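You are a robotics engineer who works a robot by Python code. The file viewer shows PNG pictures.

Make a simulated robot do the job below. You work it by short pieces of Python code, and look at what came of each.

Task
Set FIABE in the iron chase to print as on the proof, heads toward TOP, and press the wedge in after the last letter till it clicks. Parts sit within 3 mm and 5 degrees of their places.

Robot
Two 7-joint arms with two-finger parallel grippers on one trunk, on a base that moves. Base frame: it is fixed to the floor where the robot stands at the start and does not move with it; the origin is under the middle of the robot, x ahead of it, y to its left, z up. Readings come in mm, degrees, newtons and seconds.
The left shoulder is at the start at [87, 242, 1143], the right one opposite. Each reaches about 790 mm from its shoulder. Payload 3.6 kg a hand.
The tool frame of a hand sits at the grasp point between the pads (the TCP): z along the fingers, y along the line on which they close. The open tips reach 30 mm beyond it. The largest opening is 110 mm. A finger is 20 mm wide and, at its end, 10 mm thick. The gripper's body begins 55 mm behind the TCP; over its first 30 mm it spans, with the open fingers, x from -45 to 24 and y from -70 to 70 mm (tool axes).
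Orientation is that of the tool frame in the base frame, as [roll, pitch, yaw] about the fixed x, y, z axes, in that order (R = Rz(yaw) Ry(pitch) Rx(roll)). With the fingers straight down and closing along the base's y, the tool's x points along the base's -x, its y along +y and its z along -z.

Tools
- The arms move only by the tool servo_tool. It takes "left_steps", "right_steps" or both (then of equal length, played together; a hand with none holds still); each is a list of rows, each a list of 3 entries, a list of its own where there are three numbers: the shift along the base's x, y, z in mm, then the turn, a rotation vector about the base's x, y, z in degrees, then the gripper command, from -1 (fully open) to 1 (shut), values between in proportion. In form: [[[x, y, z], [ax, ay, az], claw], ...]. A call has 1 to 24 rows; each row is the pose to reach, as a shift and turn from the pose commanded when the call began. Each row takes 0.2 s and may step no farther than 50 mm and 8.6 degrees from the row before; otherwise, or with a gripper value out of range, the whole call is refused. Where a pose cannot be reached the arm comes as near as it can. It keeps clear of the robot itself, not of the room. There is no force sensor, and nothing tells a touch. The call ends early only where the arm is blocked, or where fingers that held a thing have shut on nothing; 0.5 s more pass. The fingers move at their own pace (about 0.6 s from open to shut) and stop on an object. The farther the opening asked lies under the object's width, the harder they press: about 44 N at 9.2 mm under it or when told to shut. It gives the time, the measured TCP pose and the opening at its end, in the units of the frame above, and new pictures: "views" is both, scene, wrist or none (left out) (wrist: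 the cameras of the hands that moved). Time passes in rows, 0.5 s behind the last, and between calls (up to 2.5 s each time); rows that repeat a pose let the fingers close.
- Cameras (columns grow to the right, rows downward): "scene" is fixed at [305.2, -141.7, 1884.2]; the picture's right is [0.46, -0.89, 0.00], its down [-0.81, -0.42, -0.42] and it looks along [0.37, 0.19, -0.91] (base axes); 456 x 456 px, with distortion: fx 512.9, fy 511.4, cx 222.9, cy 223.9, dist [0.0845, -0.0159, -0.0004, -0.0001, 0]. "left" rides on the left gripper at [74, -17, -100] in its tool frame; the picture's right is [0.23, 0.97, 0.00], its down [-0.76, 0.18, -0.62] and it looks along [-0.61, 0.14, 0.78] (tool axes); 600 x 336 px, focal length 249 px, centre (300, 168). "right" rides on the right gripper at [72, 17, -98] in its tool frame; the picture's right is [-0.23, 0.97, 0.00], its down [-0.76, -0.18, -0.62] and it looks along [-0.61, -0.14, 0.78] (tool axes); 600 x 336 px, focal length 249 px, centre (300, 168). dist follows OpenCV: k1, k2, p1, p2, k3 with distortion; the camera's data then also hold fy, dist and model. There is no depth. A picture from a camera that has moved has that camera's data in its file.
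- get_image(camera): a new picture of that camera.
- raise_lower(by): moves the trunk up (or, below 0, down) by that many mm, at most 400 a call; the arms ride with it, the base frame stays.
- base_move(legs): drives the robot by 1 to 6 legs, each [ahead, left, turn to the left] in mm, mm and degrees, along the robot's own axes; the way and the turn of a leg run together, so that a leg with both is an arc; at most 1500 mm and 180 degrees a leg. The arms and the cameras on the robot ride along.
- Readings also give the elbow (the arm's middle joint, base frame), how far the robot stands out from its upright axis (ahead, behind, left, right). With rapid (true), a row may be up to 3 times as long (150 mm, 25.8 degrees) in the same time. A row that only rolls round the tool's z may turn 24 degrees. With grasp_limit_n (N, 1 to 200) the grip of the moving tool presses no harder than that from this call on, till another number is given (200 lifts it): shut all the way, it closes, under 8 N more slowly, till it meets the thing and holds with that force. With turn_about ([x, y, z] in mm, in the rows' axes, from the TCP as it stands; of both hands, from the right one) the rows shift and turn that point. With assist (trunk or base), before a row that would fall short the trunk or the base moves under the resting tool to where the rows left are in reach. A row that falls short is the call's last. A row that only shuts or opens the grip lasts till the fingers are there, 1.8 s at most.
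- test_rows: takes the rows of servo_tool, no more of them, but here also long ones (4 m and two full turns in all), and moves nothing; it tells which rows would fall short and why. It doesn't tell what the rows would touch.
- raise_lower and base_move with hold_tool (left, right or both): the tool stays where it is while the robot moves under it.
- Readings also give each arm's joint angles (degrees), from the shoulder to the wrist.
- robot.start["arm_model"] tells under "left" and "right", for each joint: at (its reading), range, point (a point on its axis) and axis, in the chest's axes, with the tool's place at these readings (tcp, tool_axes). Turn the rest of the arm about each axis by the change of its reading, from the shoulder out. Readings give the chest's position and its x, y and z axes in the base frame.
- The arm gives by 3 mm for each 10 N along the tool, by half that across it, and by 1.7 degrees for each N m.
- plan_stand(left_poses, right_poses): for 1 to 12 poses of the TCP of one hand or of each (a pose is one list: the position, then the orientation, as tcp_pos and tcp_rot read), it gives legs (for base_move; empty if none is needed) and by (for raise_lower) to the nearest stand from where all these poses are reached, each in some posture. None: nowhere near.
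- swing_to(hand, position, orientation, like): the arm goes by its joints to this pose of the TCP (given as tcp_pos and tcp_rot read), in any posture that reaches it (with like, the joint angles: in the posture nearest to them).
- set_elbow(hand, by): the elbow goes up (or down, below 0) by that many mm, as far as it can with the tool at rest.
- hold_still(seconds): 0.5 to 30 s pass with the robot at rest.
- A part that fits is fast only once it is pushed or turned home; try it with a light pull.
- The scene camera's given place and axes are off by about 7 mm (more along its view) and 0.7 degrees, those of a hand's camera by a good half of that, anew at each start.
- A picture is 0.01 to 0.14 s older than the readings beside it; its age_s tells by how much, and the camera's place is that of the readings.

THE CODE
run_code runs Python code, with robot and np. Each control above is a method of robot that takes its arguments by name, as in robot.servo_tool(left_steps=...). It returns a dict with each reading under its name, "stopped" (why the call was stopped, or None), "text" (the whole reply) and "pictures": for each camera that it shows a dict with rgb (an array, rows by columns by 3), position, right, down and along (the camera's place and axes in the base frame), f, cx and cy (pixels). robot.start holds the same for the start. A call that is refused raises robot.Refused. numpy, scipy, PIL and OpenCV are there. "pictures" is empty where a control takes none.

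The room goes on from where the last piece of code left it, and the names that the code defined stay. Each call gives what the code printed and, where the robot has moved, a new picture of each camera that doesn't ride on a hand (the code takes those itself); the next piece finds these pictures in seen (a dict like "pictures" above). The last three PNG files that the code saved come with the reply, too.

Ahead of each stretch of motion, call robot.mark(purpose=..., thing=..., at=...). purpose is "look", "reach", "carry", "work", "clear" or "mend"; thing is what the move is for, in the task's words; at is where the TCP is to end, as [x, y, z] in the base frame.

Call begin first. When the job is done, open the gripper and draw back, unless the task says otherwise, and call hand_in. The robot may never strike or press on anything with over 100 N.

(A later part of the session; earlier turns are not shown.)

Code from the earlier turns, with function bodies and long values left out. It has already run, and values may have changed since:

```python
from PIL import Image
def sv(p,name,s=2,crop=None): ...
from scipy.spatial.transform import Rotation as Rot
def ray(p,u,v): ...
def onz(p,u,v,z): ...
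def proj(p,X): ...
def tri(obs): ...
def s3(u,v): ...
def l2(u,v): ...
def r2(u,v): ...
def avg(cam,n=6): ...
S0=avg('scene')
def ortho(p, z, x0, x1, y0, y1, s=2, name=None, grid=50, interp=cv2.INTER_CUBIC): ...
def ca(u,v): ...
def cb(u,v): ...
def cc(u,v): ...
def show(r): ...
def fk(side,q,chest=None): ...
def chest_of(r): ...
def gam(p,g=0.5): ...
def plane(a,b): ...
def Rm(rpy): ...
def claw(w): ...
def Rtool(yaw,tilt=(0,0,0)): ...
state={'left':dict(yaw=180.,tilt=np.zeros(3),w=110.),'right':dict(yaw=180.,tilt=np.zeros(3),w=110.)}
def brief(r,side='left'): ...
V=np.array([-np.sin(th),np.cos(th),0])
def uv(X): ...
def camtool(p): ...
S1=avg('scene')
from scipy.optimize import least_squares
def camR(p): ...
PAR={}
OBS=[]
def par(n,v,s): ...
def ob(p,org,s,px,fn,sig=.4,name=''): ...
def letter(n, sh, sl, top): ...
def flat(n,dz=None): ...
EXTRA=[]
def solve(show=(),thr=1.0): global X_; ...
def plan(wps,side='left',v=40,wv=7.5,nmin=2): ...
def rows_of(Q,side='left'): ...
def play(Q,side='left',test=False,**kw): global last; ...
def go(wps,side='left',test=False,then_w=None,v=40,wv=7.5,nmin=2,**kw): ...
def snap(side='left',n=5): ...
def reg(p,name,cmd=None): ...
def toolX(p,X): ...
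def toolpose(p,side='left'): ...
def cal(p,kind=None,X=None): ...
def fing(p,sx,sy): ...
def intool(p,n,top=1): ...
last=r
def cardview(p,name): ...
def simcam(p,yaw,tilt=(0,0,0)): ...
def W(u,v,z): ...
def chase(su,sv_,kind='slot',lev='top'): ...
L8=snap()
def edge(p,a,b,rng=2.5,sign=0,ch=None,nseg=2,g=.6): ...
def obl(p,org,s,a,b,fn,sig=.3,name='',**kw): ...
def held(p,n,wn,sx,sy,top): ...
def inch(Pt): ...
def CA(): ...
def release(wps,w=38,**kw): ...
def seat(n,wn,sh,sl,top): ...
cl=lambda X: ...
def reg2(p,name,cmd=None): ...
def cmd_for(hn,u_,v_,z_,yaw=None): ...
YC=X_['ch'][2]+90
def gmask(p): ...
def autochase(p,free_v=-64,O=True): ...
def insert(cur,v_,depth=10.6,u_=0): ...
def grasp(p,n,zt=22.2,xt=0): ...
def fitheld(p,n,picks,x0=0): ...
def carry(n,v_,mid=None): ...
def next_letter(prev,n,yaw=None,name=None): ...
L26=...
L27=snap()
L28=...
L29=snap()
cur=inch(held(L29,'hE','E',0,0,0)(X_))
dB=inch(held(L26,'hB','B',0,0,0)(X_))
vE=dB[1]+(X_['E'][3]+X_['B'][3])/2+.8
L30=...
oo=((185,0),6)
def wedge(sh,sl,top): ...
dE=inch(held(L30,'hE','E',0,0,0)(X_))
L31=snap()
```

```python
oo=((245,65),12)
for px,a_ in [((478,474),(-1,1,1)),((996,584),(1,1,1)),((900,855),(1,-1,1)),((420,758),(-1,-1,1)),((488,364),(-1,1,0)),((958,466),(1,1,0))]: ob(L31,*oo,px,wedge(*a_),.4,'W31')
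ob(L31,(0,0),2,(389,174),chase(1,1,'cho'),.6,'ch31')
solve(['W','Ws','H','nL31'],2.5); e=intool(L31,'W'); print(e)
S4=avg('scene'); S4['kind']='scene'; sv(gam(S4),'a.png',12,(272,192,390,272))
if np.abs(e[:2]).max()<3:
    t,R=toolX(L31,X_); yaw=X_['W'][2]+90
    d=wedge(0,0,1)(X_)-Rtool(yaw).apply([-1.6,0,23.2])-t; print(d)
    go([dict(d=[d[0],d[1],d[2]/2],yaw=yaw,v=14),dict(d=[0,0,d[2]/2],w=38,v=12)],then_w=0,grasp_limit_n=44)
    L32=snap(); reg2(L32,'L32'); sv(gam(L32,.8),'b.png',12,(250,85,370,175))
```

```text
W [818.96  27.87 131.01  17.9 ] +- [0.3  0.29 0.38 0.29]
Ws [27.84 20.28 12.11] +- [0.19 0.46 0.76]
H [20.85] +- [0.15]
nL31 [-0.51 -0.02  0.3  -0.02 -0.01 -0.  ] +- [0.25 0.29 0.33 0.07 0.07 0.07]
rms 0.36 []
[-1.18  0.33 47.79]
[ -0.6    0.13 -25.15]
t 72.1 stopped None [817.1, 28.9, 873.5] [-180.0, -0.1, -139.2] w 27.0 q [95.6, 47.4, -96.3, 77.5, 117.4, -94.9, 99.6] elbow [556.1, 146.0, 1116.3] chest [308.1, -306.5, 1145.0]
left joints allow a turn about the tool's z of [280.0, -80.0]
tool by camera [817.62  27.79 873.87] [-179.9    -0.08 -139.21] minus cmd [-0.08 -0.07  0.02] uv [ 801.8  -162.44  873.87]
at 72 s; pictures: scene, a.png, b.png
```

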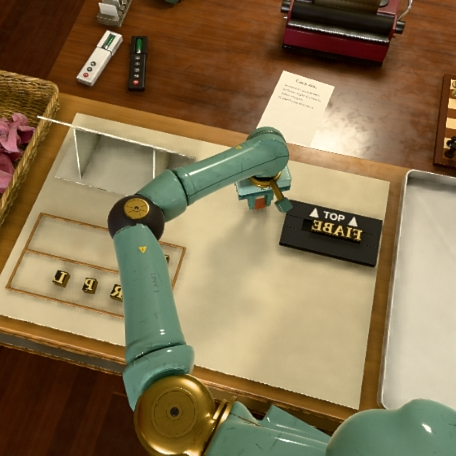

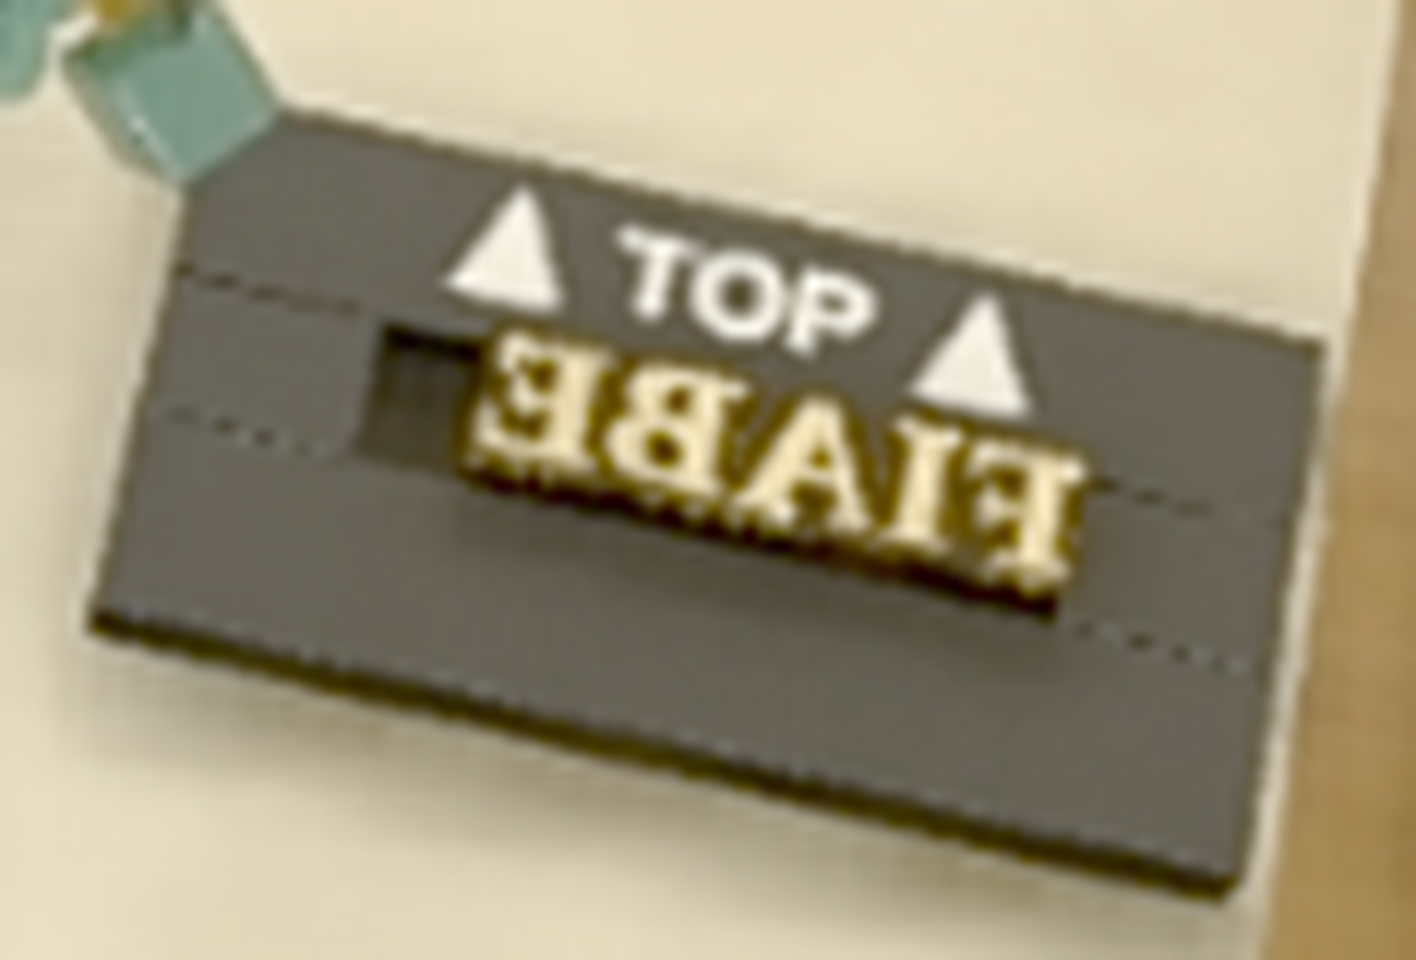

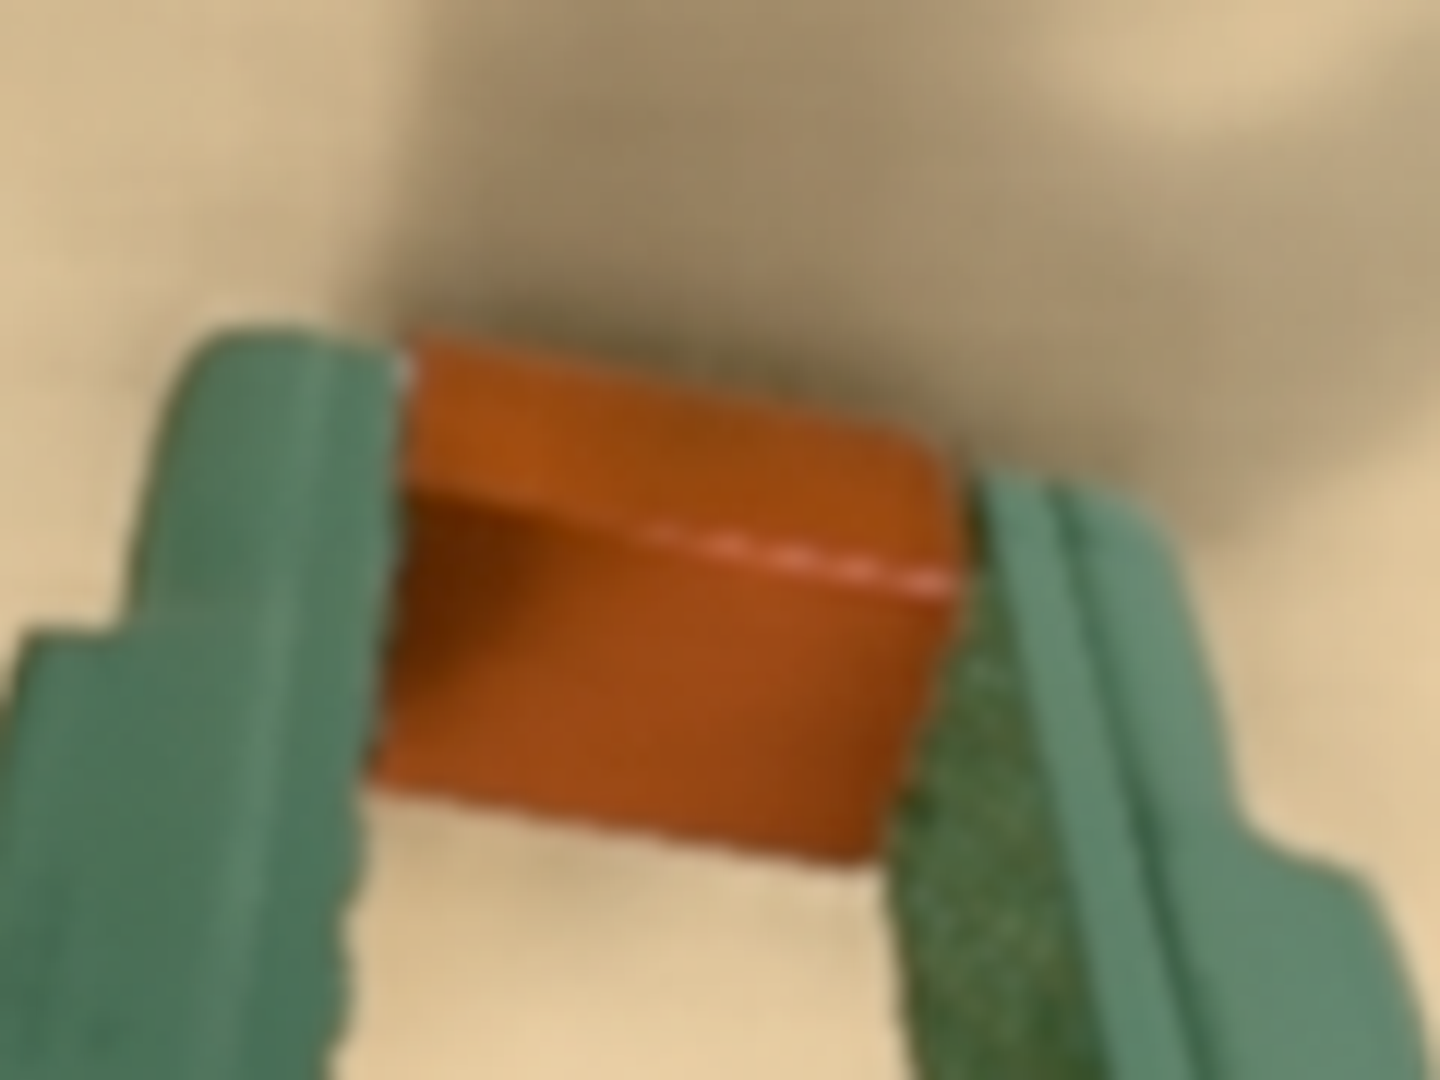

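```python
def heldW(p,sx,sy,top,n='hW'):
    def f(X):
        t,R=toolX(p,X); e=X[n]; L,Hh,wb=X['Ws']
        return t+R@(e[:3]+Rot.from_rotvec(np.radians(e[3:])).apply([sx*(X['W'][3] if top else wb)/2,sy*L/2,(1-top)*Hh]))
    return f
par('hW',[-1.6,0,23.2,0,0,0],[1,.15,1,.5,.7,.5])
for px,a_ in [((402,483),(1,-1,1)),((973,588),(1,1,1)),((414,330),(1,-1,0)),((935,438),(1,1,0)),((872,871),(-1,1,1))]: ob(L32,(250,85),12,px,heldW(L32,*a_),.4,'hW')
EXTRA.append(lambda X:(heldW(L32,0,0,0)(X)[2]-X['zm'][0])/.2)
solve(['hW','W','Ws'],2.5)
dE=inch(held(L30,'hE','E',0,0,0)(X_)); vW=(dE[1]+X_['E'][3]/2+.4+X_['slot'][1]-.2)/2; print(vW)
robot.mark(purpose='carry',thing='wedge',at=cmd_for('hW',0,vW,-11).tolist())
s=state['left']
wp=[dict(p=s['p']+[0,-8,32],yaw=s['yaw']-10,v=22),dict(p=cmd_for('hW',0,vW+6,26),yaw=YC+7),dict(p=cmd_for('hW',-.2,vW+.3,4),yaw=YC,v=14)]
go(wp,test=True); go(wp)
L33=snap(); reg2(L33,'L33'); sv(gam(L33,.5),'a.png',6,(195,0,445,225))
```

```text
hW [-1.78  0.28 23.58 -0.48  0.29 -0.16] +- [0.35 0.14 0.55 0.45 0.59 0.38]
W [818.97  27.86 130.99  17.61] +- [0.29 0.28 0.37 0.24]
Ws [27.71 20.18 12.08] +- [0.16 0.41 0.64]
rms 0.36 []
54.0256164328319
18 every row is in reach
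t 76.2 stopped None [815.2, -88.1, 896.2] [179.7, -0.1, 103.0] w 27.0 q [88.5, 35.9, -80.7, 82.1, 115.2, -110.2, 3.9] elbow [591.9, 94.6, 1088.2] chest [308.1, -306.7, 1145.0]
left joints allow a turn about the tool's z of [190.0, -190.0]
tool by camera [814.97 -88.93 897.85] [179.72  -0.1  103.11] minus cmd [-1.58 -0.57  0.76] uv [ 772.17 -275.38  897.85]
at 76 s; pictures: scene, a.png
```

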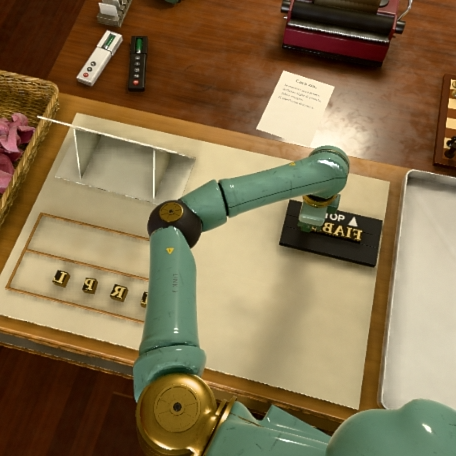

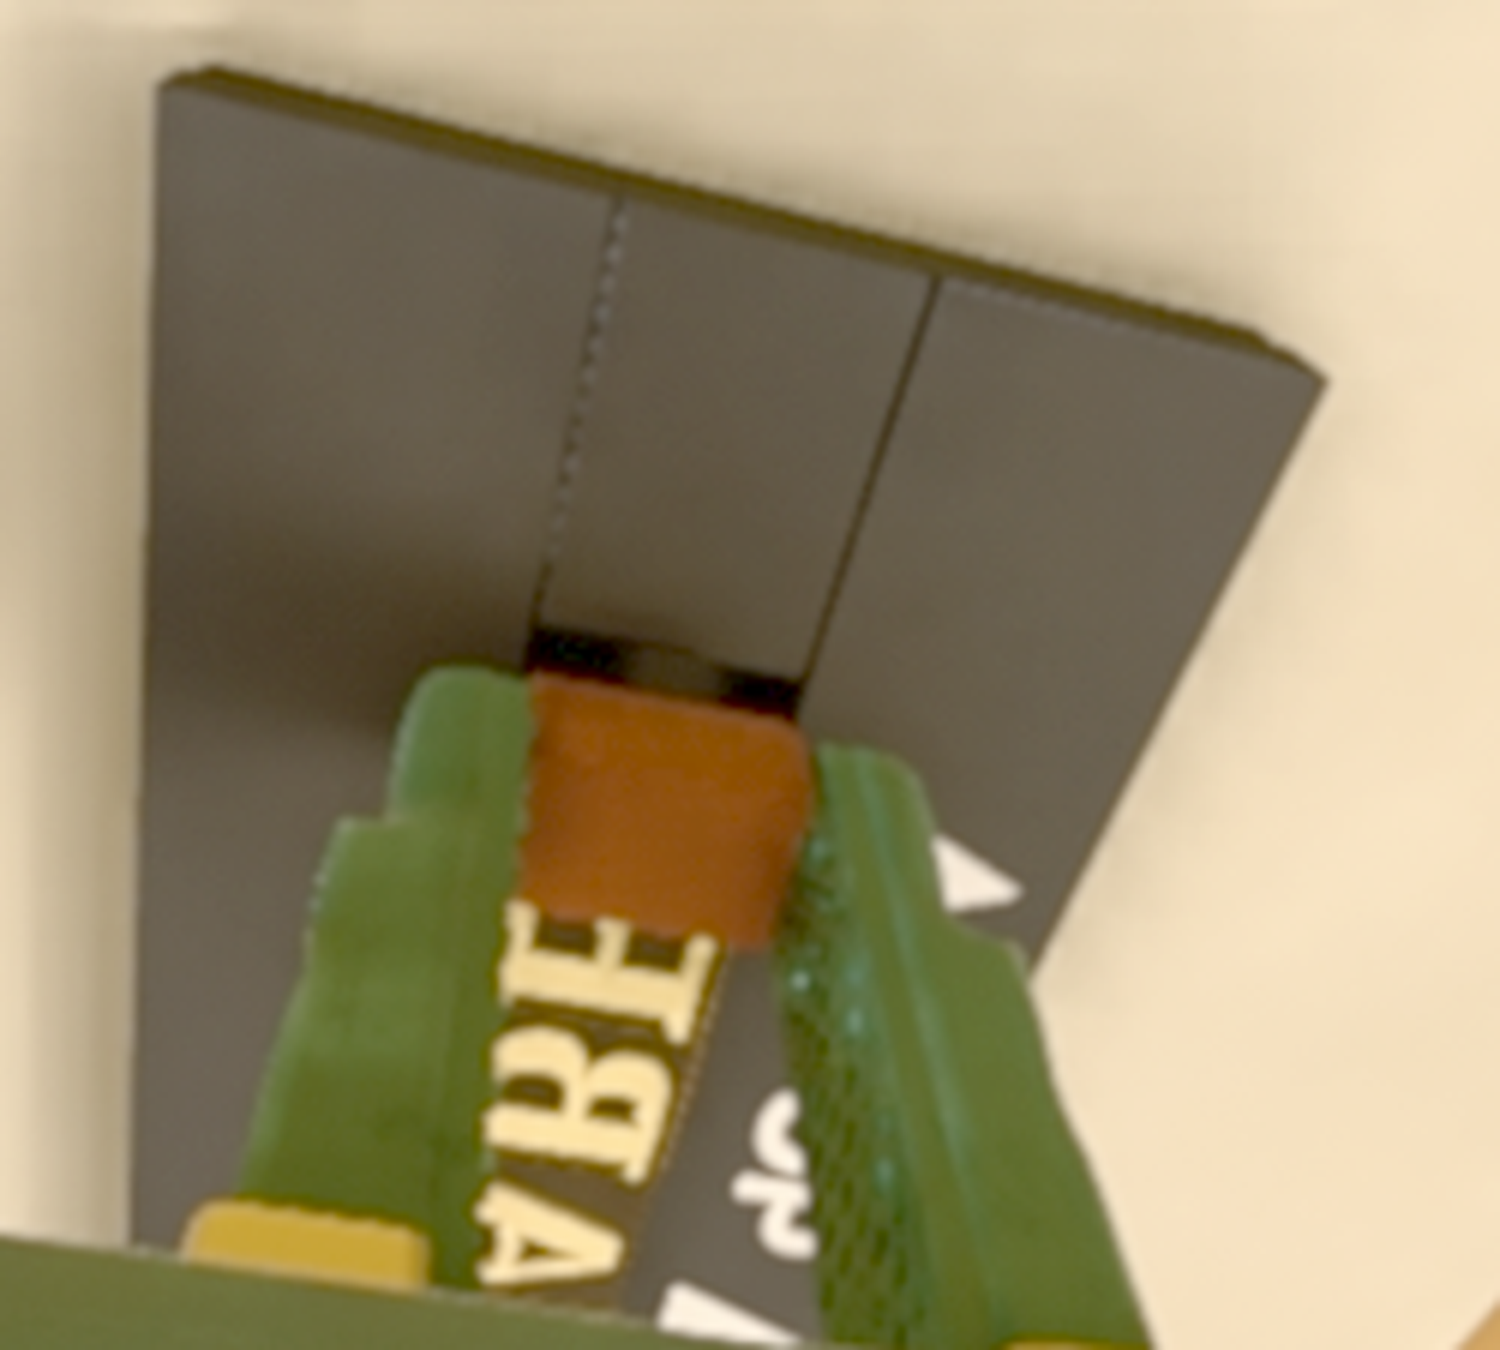

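```python
def locate(p):
    """hand pose against the chase from this picture alone"""
    X=dict(X_); key='n'+p['name']; X[key]=X_[key]=np.zeros(6); m=gmask(p)
    for it in range(2):
        c=cal(p,None,X); ob_=[]
        for fn in [chase([-1,-1],[-1,1],'cho'),chase([1,1],[-1,1],'cho'),chase([-1,1],[1,1],'cho')]:
            E=fn(X); t=np.linspace(.03,.97,200); q=proj(c,E[0]+t[:,None]*(E[1]-E[0]))
            ok=(q[:,0]>5)&(q[:,0]<594)&(q[:,1]>3)&(q[:,1]<330); ok[ok]&=m[q[ok,1].astype(int),q[ok,0].astype(int)]==0; idx=np.where(ok)[0]
            if abs(E[1]@V-E[0]@V)<20: continue
            for run in np.split(idx,np.where(np.diff(idx)>1)[0]+1):
                if len(run)>20:
                    for e in edge(p,q[run[0]],q[run[-1]],rng=4,nseg=4): ob_.append((e,E))
        E=chase([-.9,.9],[1,1],'cho','mat')(X); q=proj(c,E)
        if q[:,1].min()>3:
            for e in edge(p,q[0],q[1],rng=3,nseg=4,sign=-1): ob_.append((e,E))
        def res(x):
            X[key]=x; c=cal(p,None,X); out=[]
            for e,E in ob_:
                q=proj(c,E); d=q[1]-q[0]; d/=np.linalg.norm(d); out.append((q[0]-e)@[-d[1],d[0]]/.25)
            return np.r_[out,x/[1.5,1.5,1.5,.07,.07,.07]]
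        X[key]=least_squares(res,X[key]).x
    X_[key]=X[key]; t,R=toolX(p,X_)
    print('hand minus cmd (chase axes)',CA().T@(t-state['left']['p']),'wedge bottom',inch(heldW(p,0,0,0)(X_)),'top',inch(heldW(p,0,0,1)(X_)))
    return inch(heldW(p,0,0,0)(X_))
locate(L33)
oo=((195,0),6)
autochase(L33,63.5); OBS[:]=[o for o in OBS if o[4]!='end outL33']
obl(L33,*oo,(550,627),(785,680),chase([-1,1],[1,1]),.3,'left end'); ob(L33,*oo,(1031,892),flat('t5','cht'),.4,'t5')
obl(L33,*oo,(230,66),(1240,326),chase([-1,1],[1,1],'cho','mat'),.4,'left bottom'); ob(L33,*oo,(1331,378),chase(1,1,'cho'),.4); ob(L33,*oo,(158,84),chase(-1,1,'cho'),.5)
solve(['ch','slot','cho','cht','nL33'],2.5); cur=inch(heldW(L33,0,0,0)(X_)); dE=inch(held(L30,'hE','E',0,0,0)(X_)); vW=(dE[1]+X_['E'][3]/2+.4+X_['slot'][1]-.2)/2
print(cur,dE,vW)
if abs(cur[0])<1.2 and abs(cur[1]-vW)<1.5:
    A_=CA(); go([dict(d=A_@[.1-cur[0],vW-cur[1],-3],v=5),dict(d=[0,0,dE[2]-cur[2]+3],v=5)])
    L34=snap(); L34['name']='L34'; locate(L34); sv(gam(L34,.5),'b.png',6,(185,0,455,225))
```

```text
hand minus cmd (chase axes) [ 0.16  0.52 -0.04] wedge bottom [ 0.11 55.35  4.91] top [-0.15 55.21 25.08]
chase obs 4
ch [ 830.11 -143.32   13.15] +- [0.18 0.22 0.06]
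slot [15.01 64.09] +- [0.06 0.17]
cho [ 54.53 104.82] +- [0.14 0.23]
cht [18.1] +- [0.46]
nL33 [ 1.6   0.52 -0.76  0.03 -0.    0.  ] +- [0.17 0.21 0.22 0.07 0.07 0.06]
rms 0.36 []
[-0.03 55.02  5.39] [ -0.29  33.02 -10.  ] 54.21469744632544
t 77.3 stopped None [816.5, -88.9, 882.6] [179.7, -0.1, 103.0] w 27.0 q [86.8, 35.4, -80.6, 81.3, 113.1, -108.6, 2.7] elbow [589.8, 91.5, 1081.4] chest [307.9, -306.5, 1145.0]
left joints allow a turn about the tool's z of [180.0, -180.0]
tool by camera [815.68 -89.1  882.57] [179.66  -0.1  103.12] minus cmd [-1.18  0.01  0.88] uv [ 772.83 -275.71  882.57]
hand minus cmd (chase axes) [-0.01  0.14  0.65] wedge bottom [ 0.12 54.37 -9.36] top [-0.16 54.23 10.73]
at 77 s; pictures: scene, b.png
```

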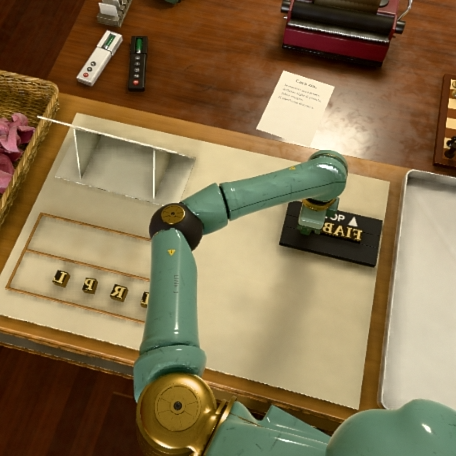

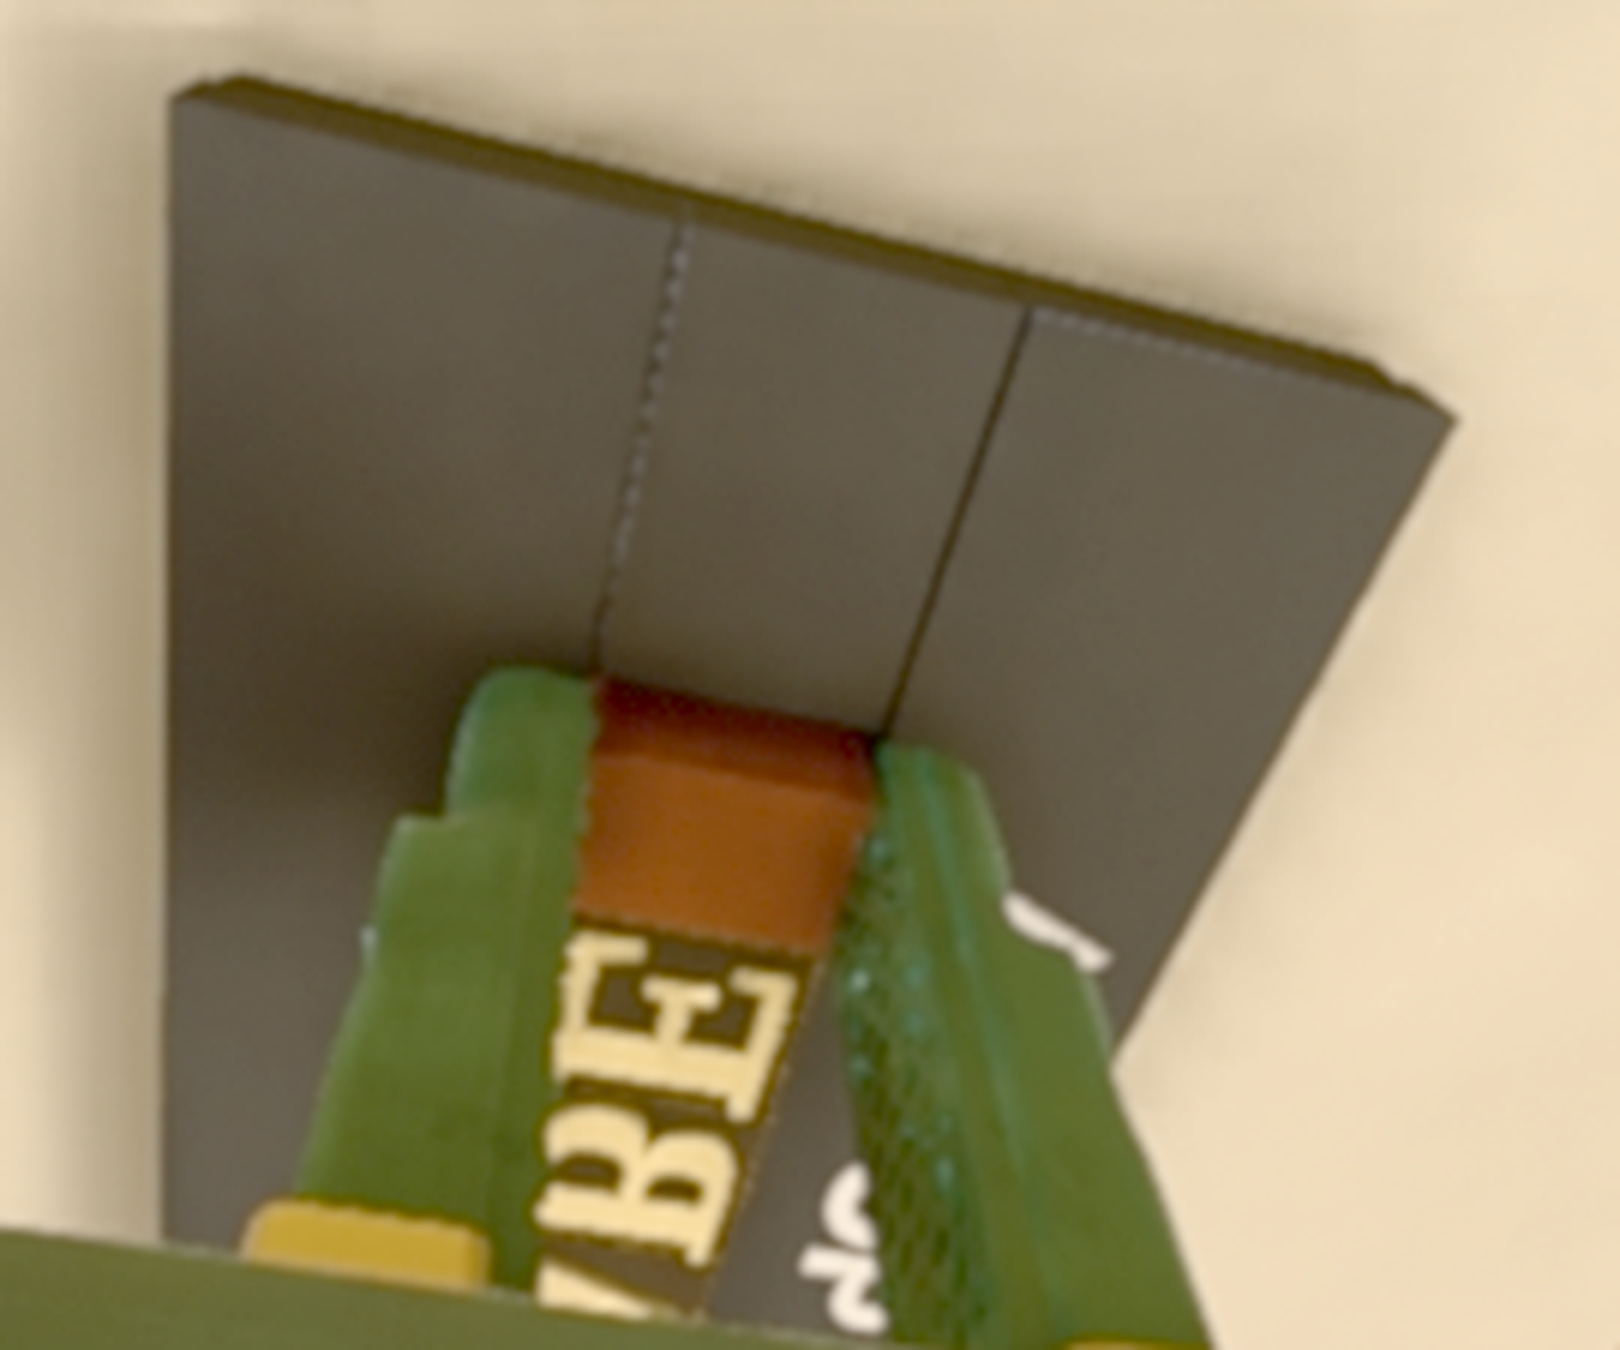

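```python
Wcmd=state['left']['p'].copy()
robot.mark(purpose='work',thing='wedge',at=(Wcmd+[0,0,-1]).tolist())
go([dict(d=[0,0,-9],v=3)])
L35=snap(); L35['name']='L35'; locate(L35); sv(gam(L35,.5),'b.png',6,(185,0,455,225)); print(last['text'])
```

```text
t 78.3 stopped None [817.3, -88.2, 880.0] [179.7, 0.0, 103.2] w 27.0 q [86.5, 35.3, -80.4, 80.8, 112.8, -108.3, 2.2] elbow [590.8, 91.0, 1082.0] chest [307.0, -306.6, 1145.3]
left joints allow a turn about the tool's z of [180.0, -180.0]
tool by camera [817.63 -89.33 881.51] [179.59   0.07 103.17] minus cmd [ 0.77 -0.22  8.82] uv [ 774.67 -276.39  881.51]
hand minus cmd (chase axes) [0.35 1.01 8.66] wedge bottom [  0.53  55.12 -10.34] top [ 0.23 55.04  9.76]
clock: 78.3
left_tcp_pos: [817.3, -88.2, 880.0]
left_tcp_rot: [179.7, 0.0, 103.2]
left_gripper_width: 27.0
left_joint angles: [86.5, 35.3, -80.4, 80.8, 112.8, -108.3, 2.2]
left_elbow: [590.8, 91.0, 1082.0]
right_tcp_pos: [587.1, -526.9, 1149.7]
right_tcp_rot: [-179.9, 0.0, -179.8]
right_gripper_width: 110.1
right_joint angles: [127.4, 54.7, -77.4, 125.4, -108.1, 137.2, -154.1]
right_elbow: [509.6, -782.2, 1239.4]
left joints allow a turn about the tool's z of: [180.0, -180.0]
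trunk travel left (down, up): [-259.0, 504.0]
robot x, y, heading: [240.3, -306.2, 0.2]
stands out: [636.0, 323.0, 470.0, 547.0]
chest position: [307.0, -306.6, 1145.3]
chest axes: [[0.9825, 0.0031, -0.1863], [-0.0031, 1.0, 0.0002], [0.1863, 0.0004, 0.9825]]
at 78 s; pictures: scene, b.png
```

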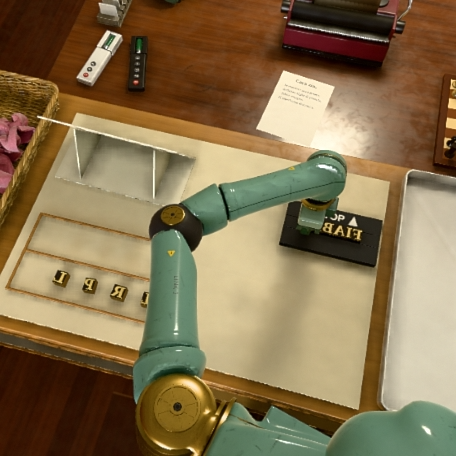

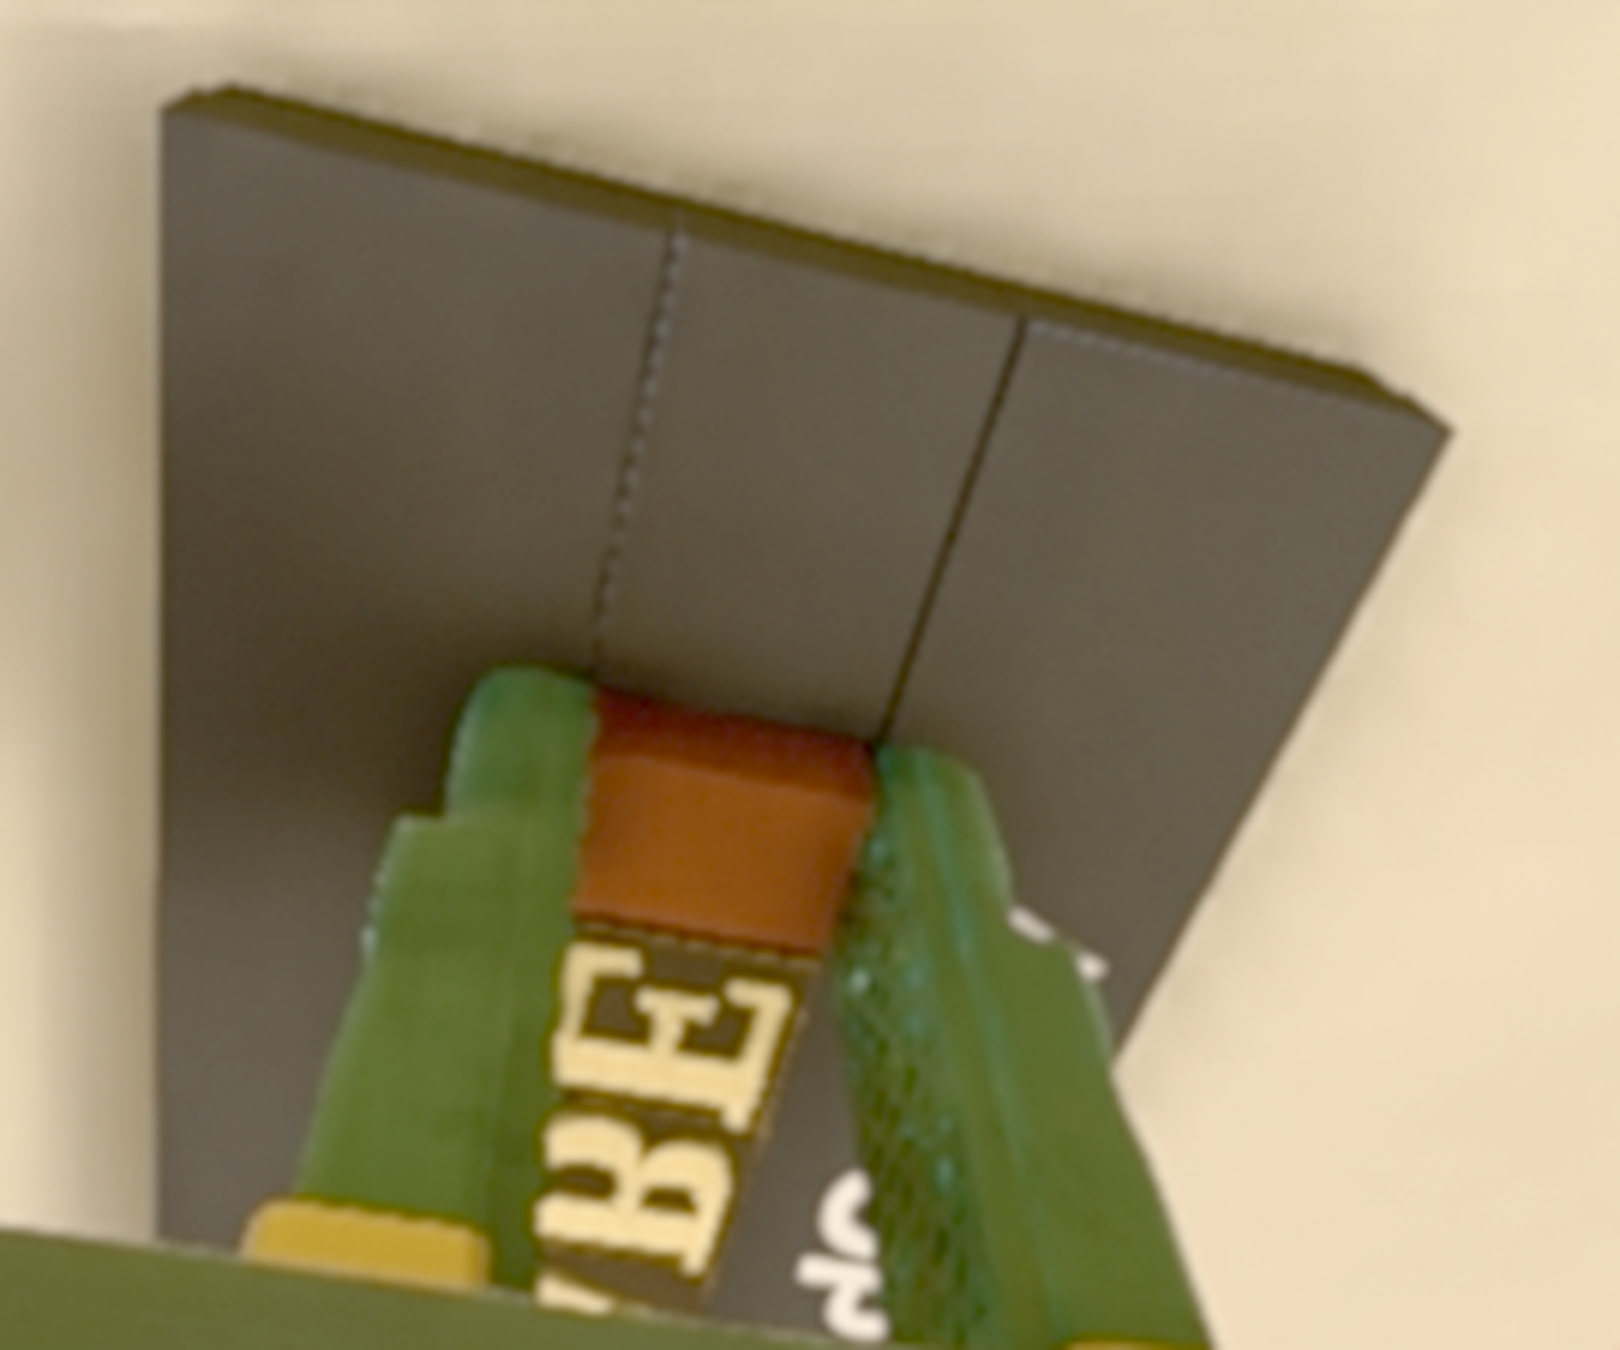

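```python
robot.mark(purpose='work',thing='wedge',at=(Wcmd+[0,0,2]).tolist())
go([dict(d=CA()@[.2,.6,11.0],v=4)])
L36=snap(); L36['name']='L36'; locate(L36); sv(gam(L36,.5),'b.png',6,(185,0,455,225))
```

```text
t 79.3 stopped None [817.4, -88.2, 880.0] [179.7, 0.0, 103.1] w 27.0 q [86.7, 35.6, -80.5, 81.4, 112.9, -108.4, 2.5] elbow [590.4, 93.6, 1079.8] chest [309.1, -308.3, 1144.5]
left joints allow a turn about the tool's z of [180.0, -180.0]
tool by camera [816.45 -88.74 880.65] [179.57  -0.06 102.94] minus cmd [-0.48 -0.25 -3.04] uv [ 773.65 -275.53  880.65]
hand minus cmd (chase axes) [ 0.29  0.32 -2.61] wedge bottom [  0.69  55.13 -10.61] top [ 0.37 55.01  9.48]
at 79 s; pictures: scene, b.png
```

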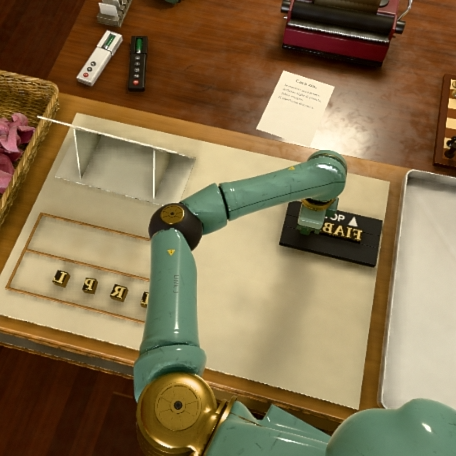

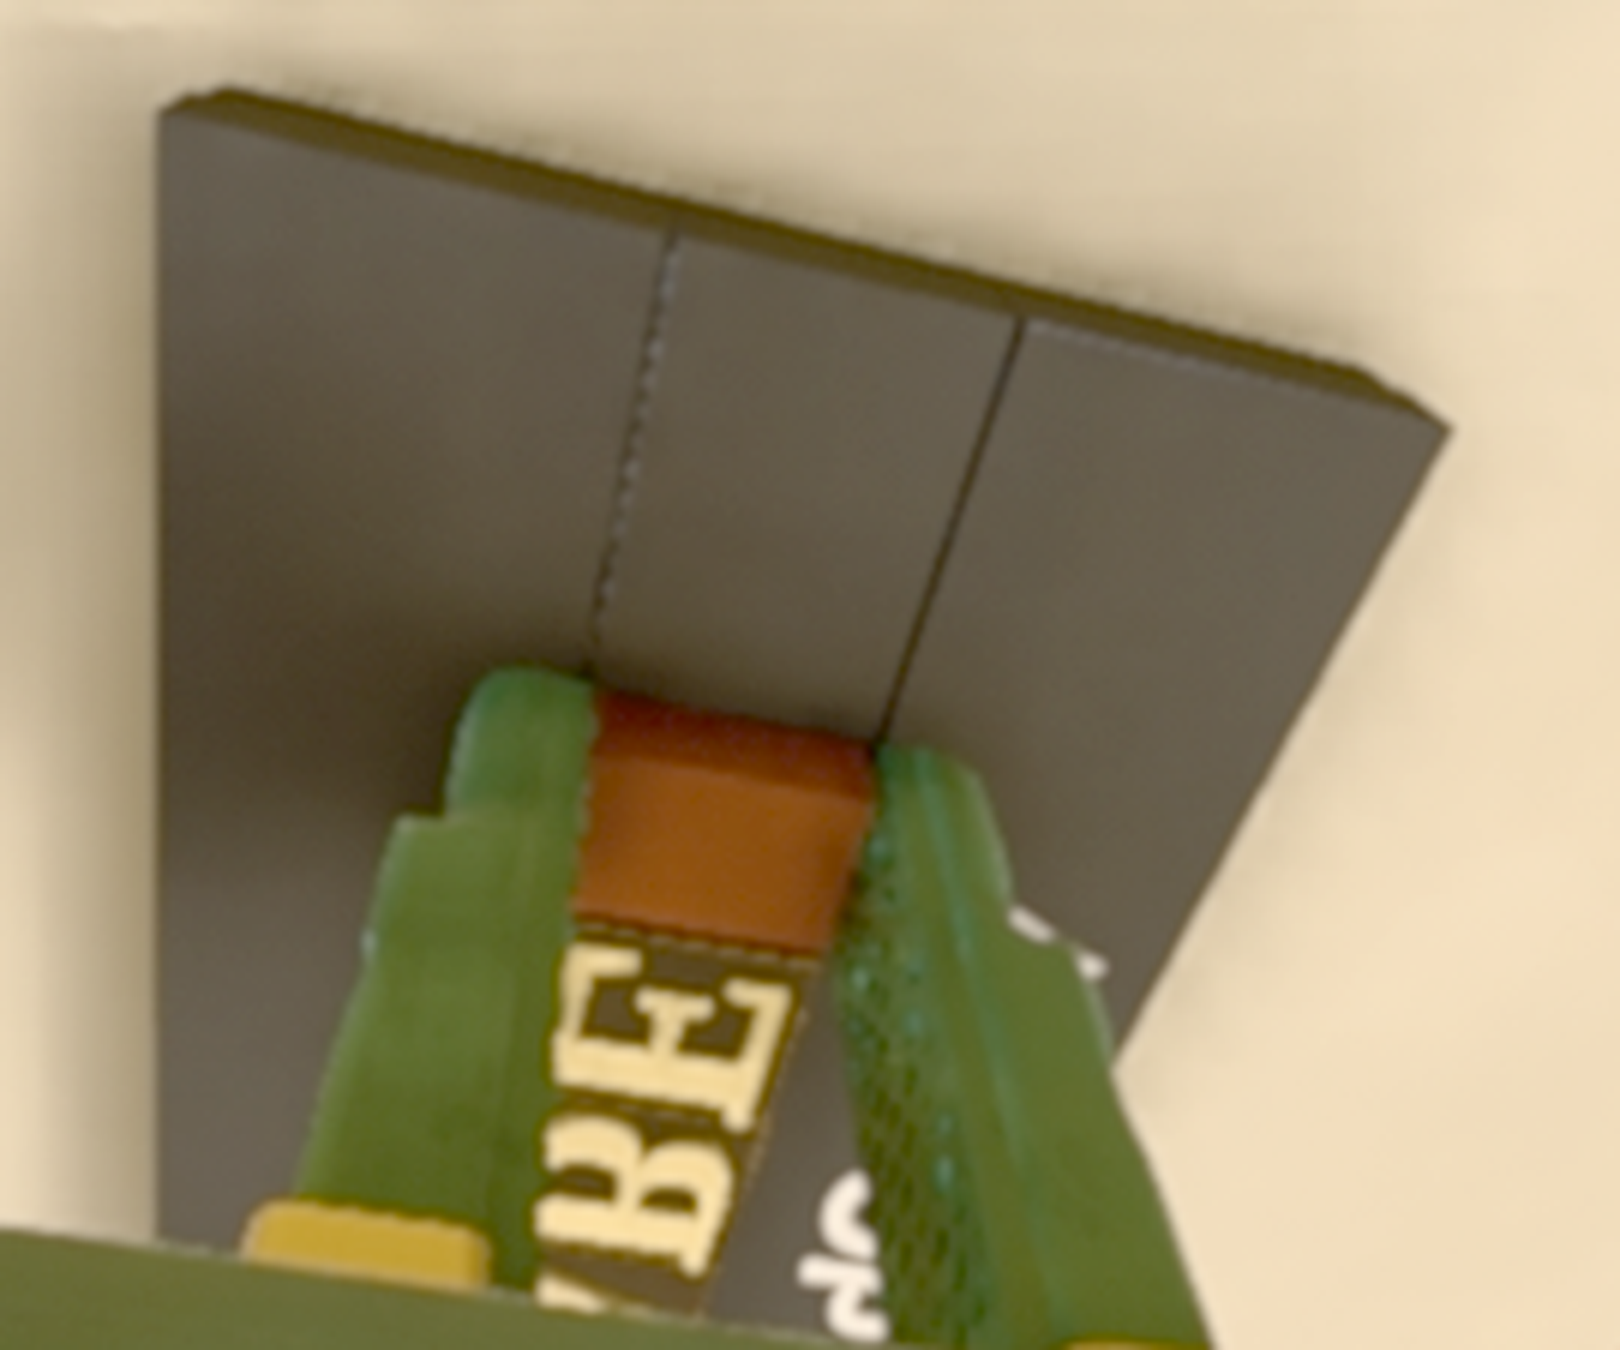

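```python
end=np.array([700,-20,1030.])
robot.mark(purpose='clear',thing='wedge',at=end.tolist())
release([dict(d=[0,0,30],v=16,w=46)],w=40)
L37=snap(); L37['name']='L37'; X_['nL37']=np.zeros(6); sv(gam(L37,.5),'a.png',6,(185,0,455,230))
go([dict(p=end,yaw=125,w=110)])
S5=avg('scene'); S5['kind']='scene'; sv(gam(S5),'b.png',12,(272,192,390,272))
d=np.abs(S5['rgb'].astype(int)-S1['rgb']).clip(0,60)*4
Image.fromarray(np.hstack([S5['rgb'],d.astype(np.uint8)])).resize((1824,912),Image.LANCZOS).save('c.png')
```

```text
t 80.9 stopped None [815.5, -88.5, 913.2] [179.7, 0.0, 103.1] w 44.7 q [90.5, 36.0, -80.6, 82.3, 117.6, -112.2, 4.9] elbow [592.0, 96.0, 1095.8] chest [308.7, -308.5, 1144.8]
left joints allow a turn about the tool's z of [200.0, -190.0]
tool by camera [817.65 -89.72 914.14] [179.71   0.04 103.02] minus cmd [ 0.72 -1.23  0.45] uv [ 774.59 -276.77  914.14]
t 82.4 stopped None [697.9, -19.4, 1028.6] [179.9, 0.0, 124.9] w 109.6 q [110.2, 60.1, -86.9, 112.8, 140.6, -121.7, 40.2] elbow [505.2, 193.2, 1174.1] chest [308.2, -306.5, 1145.2]
left joints allow a turn about the tool's z of [240.0, -160.0]
at 82 s; pictures: scene, a.png, b.png, c.png
```

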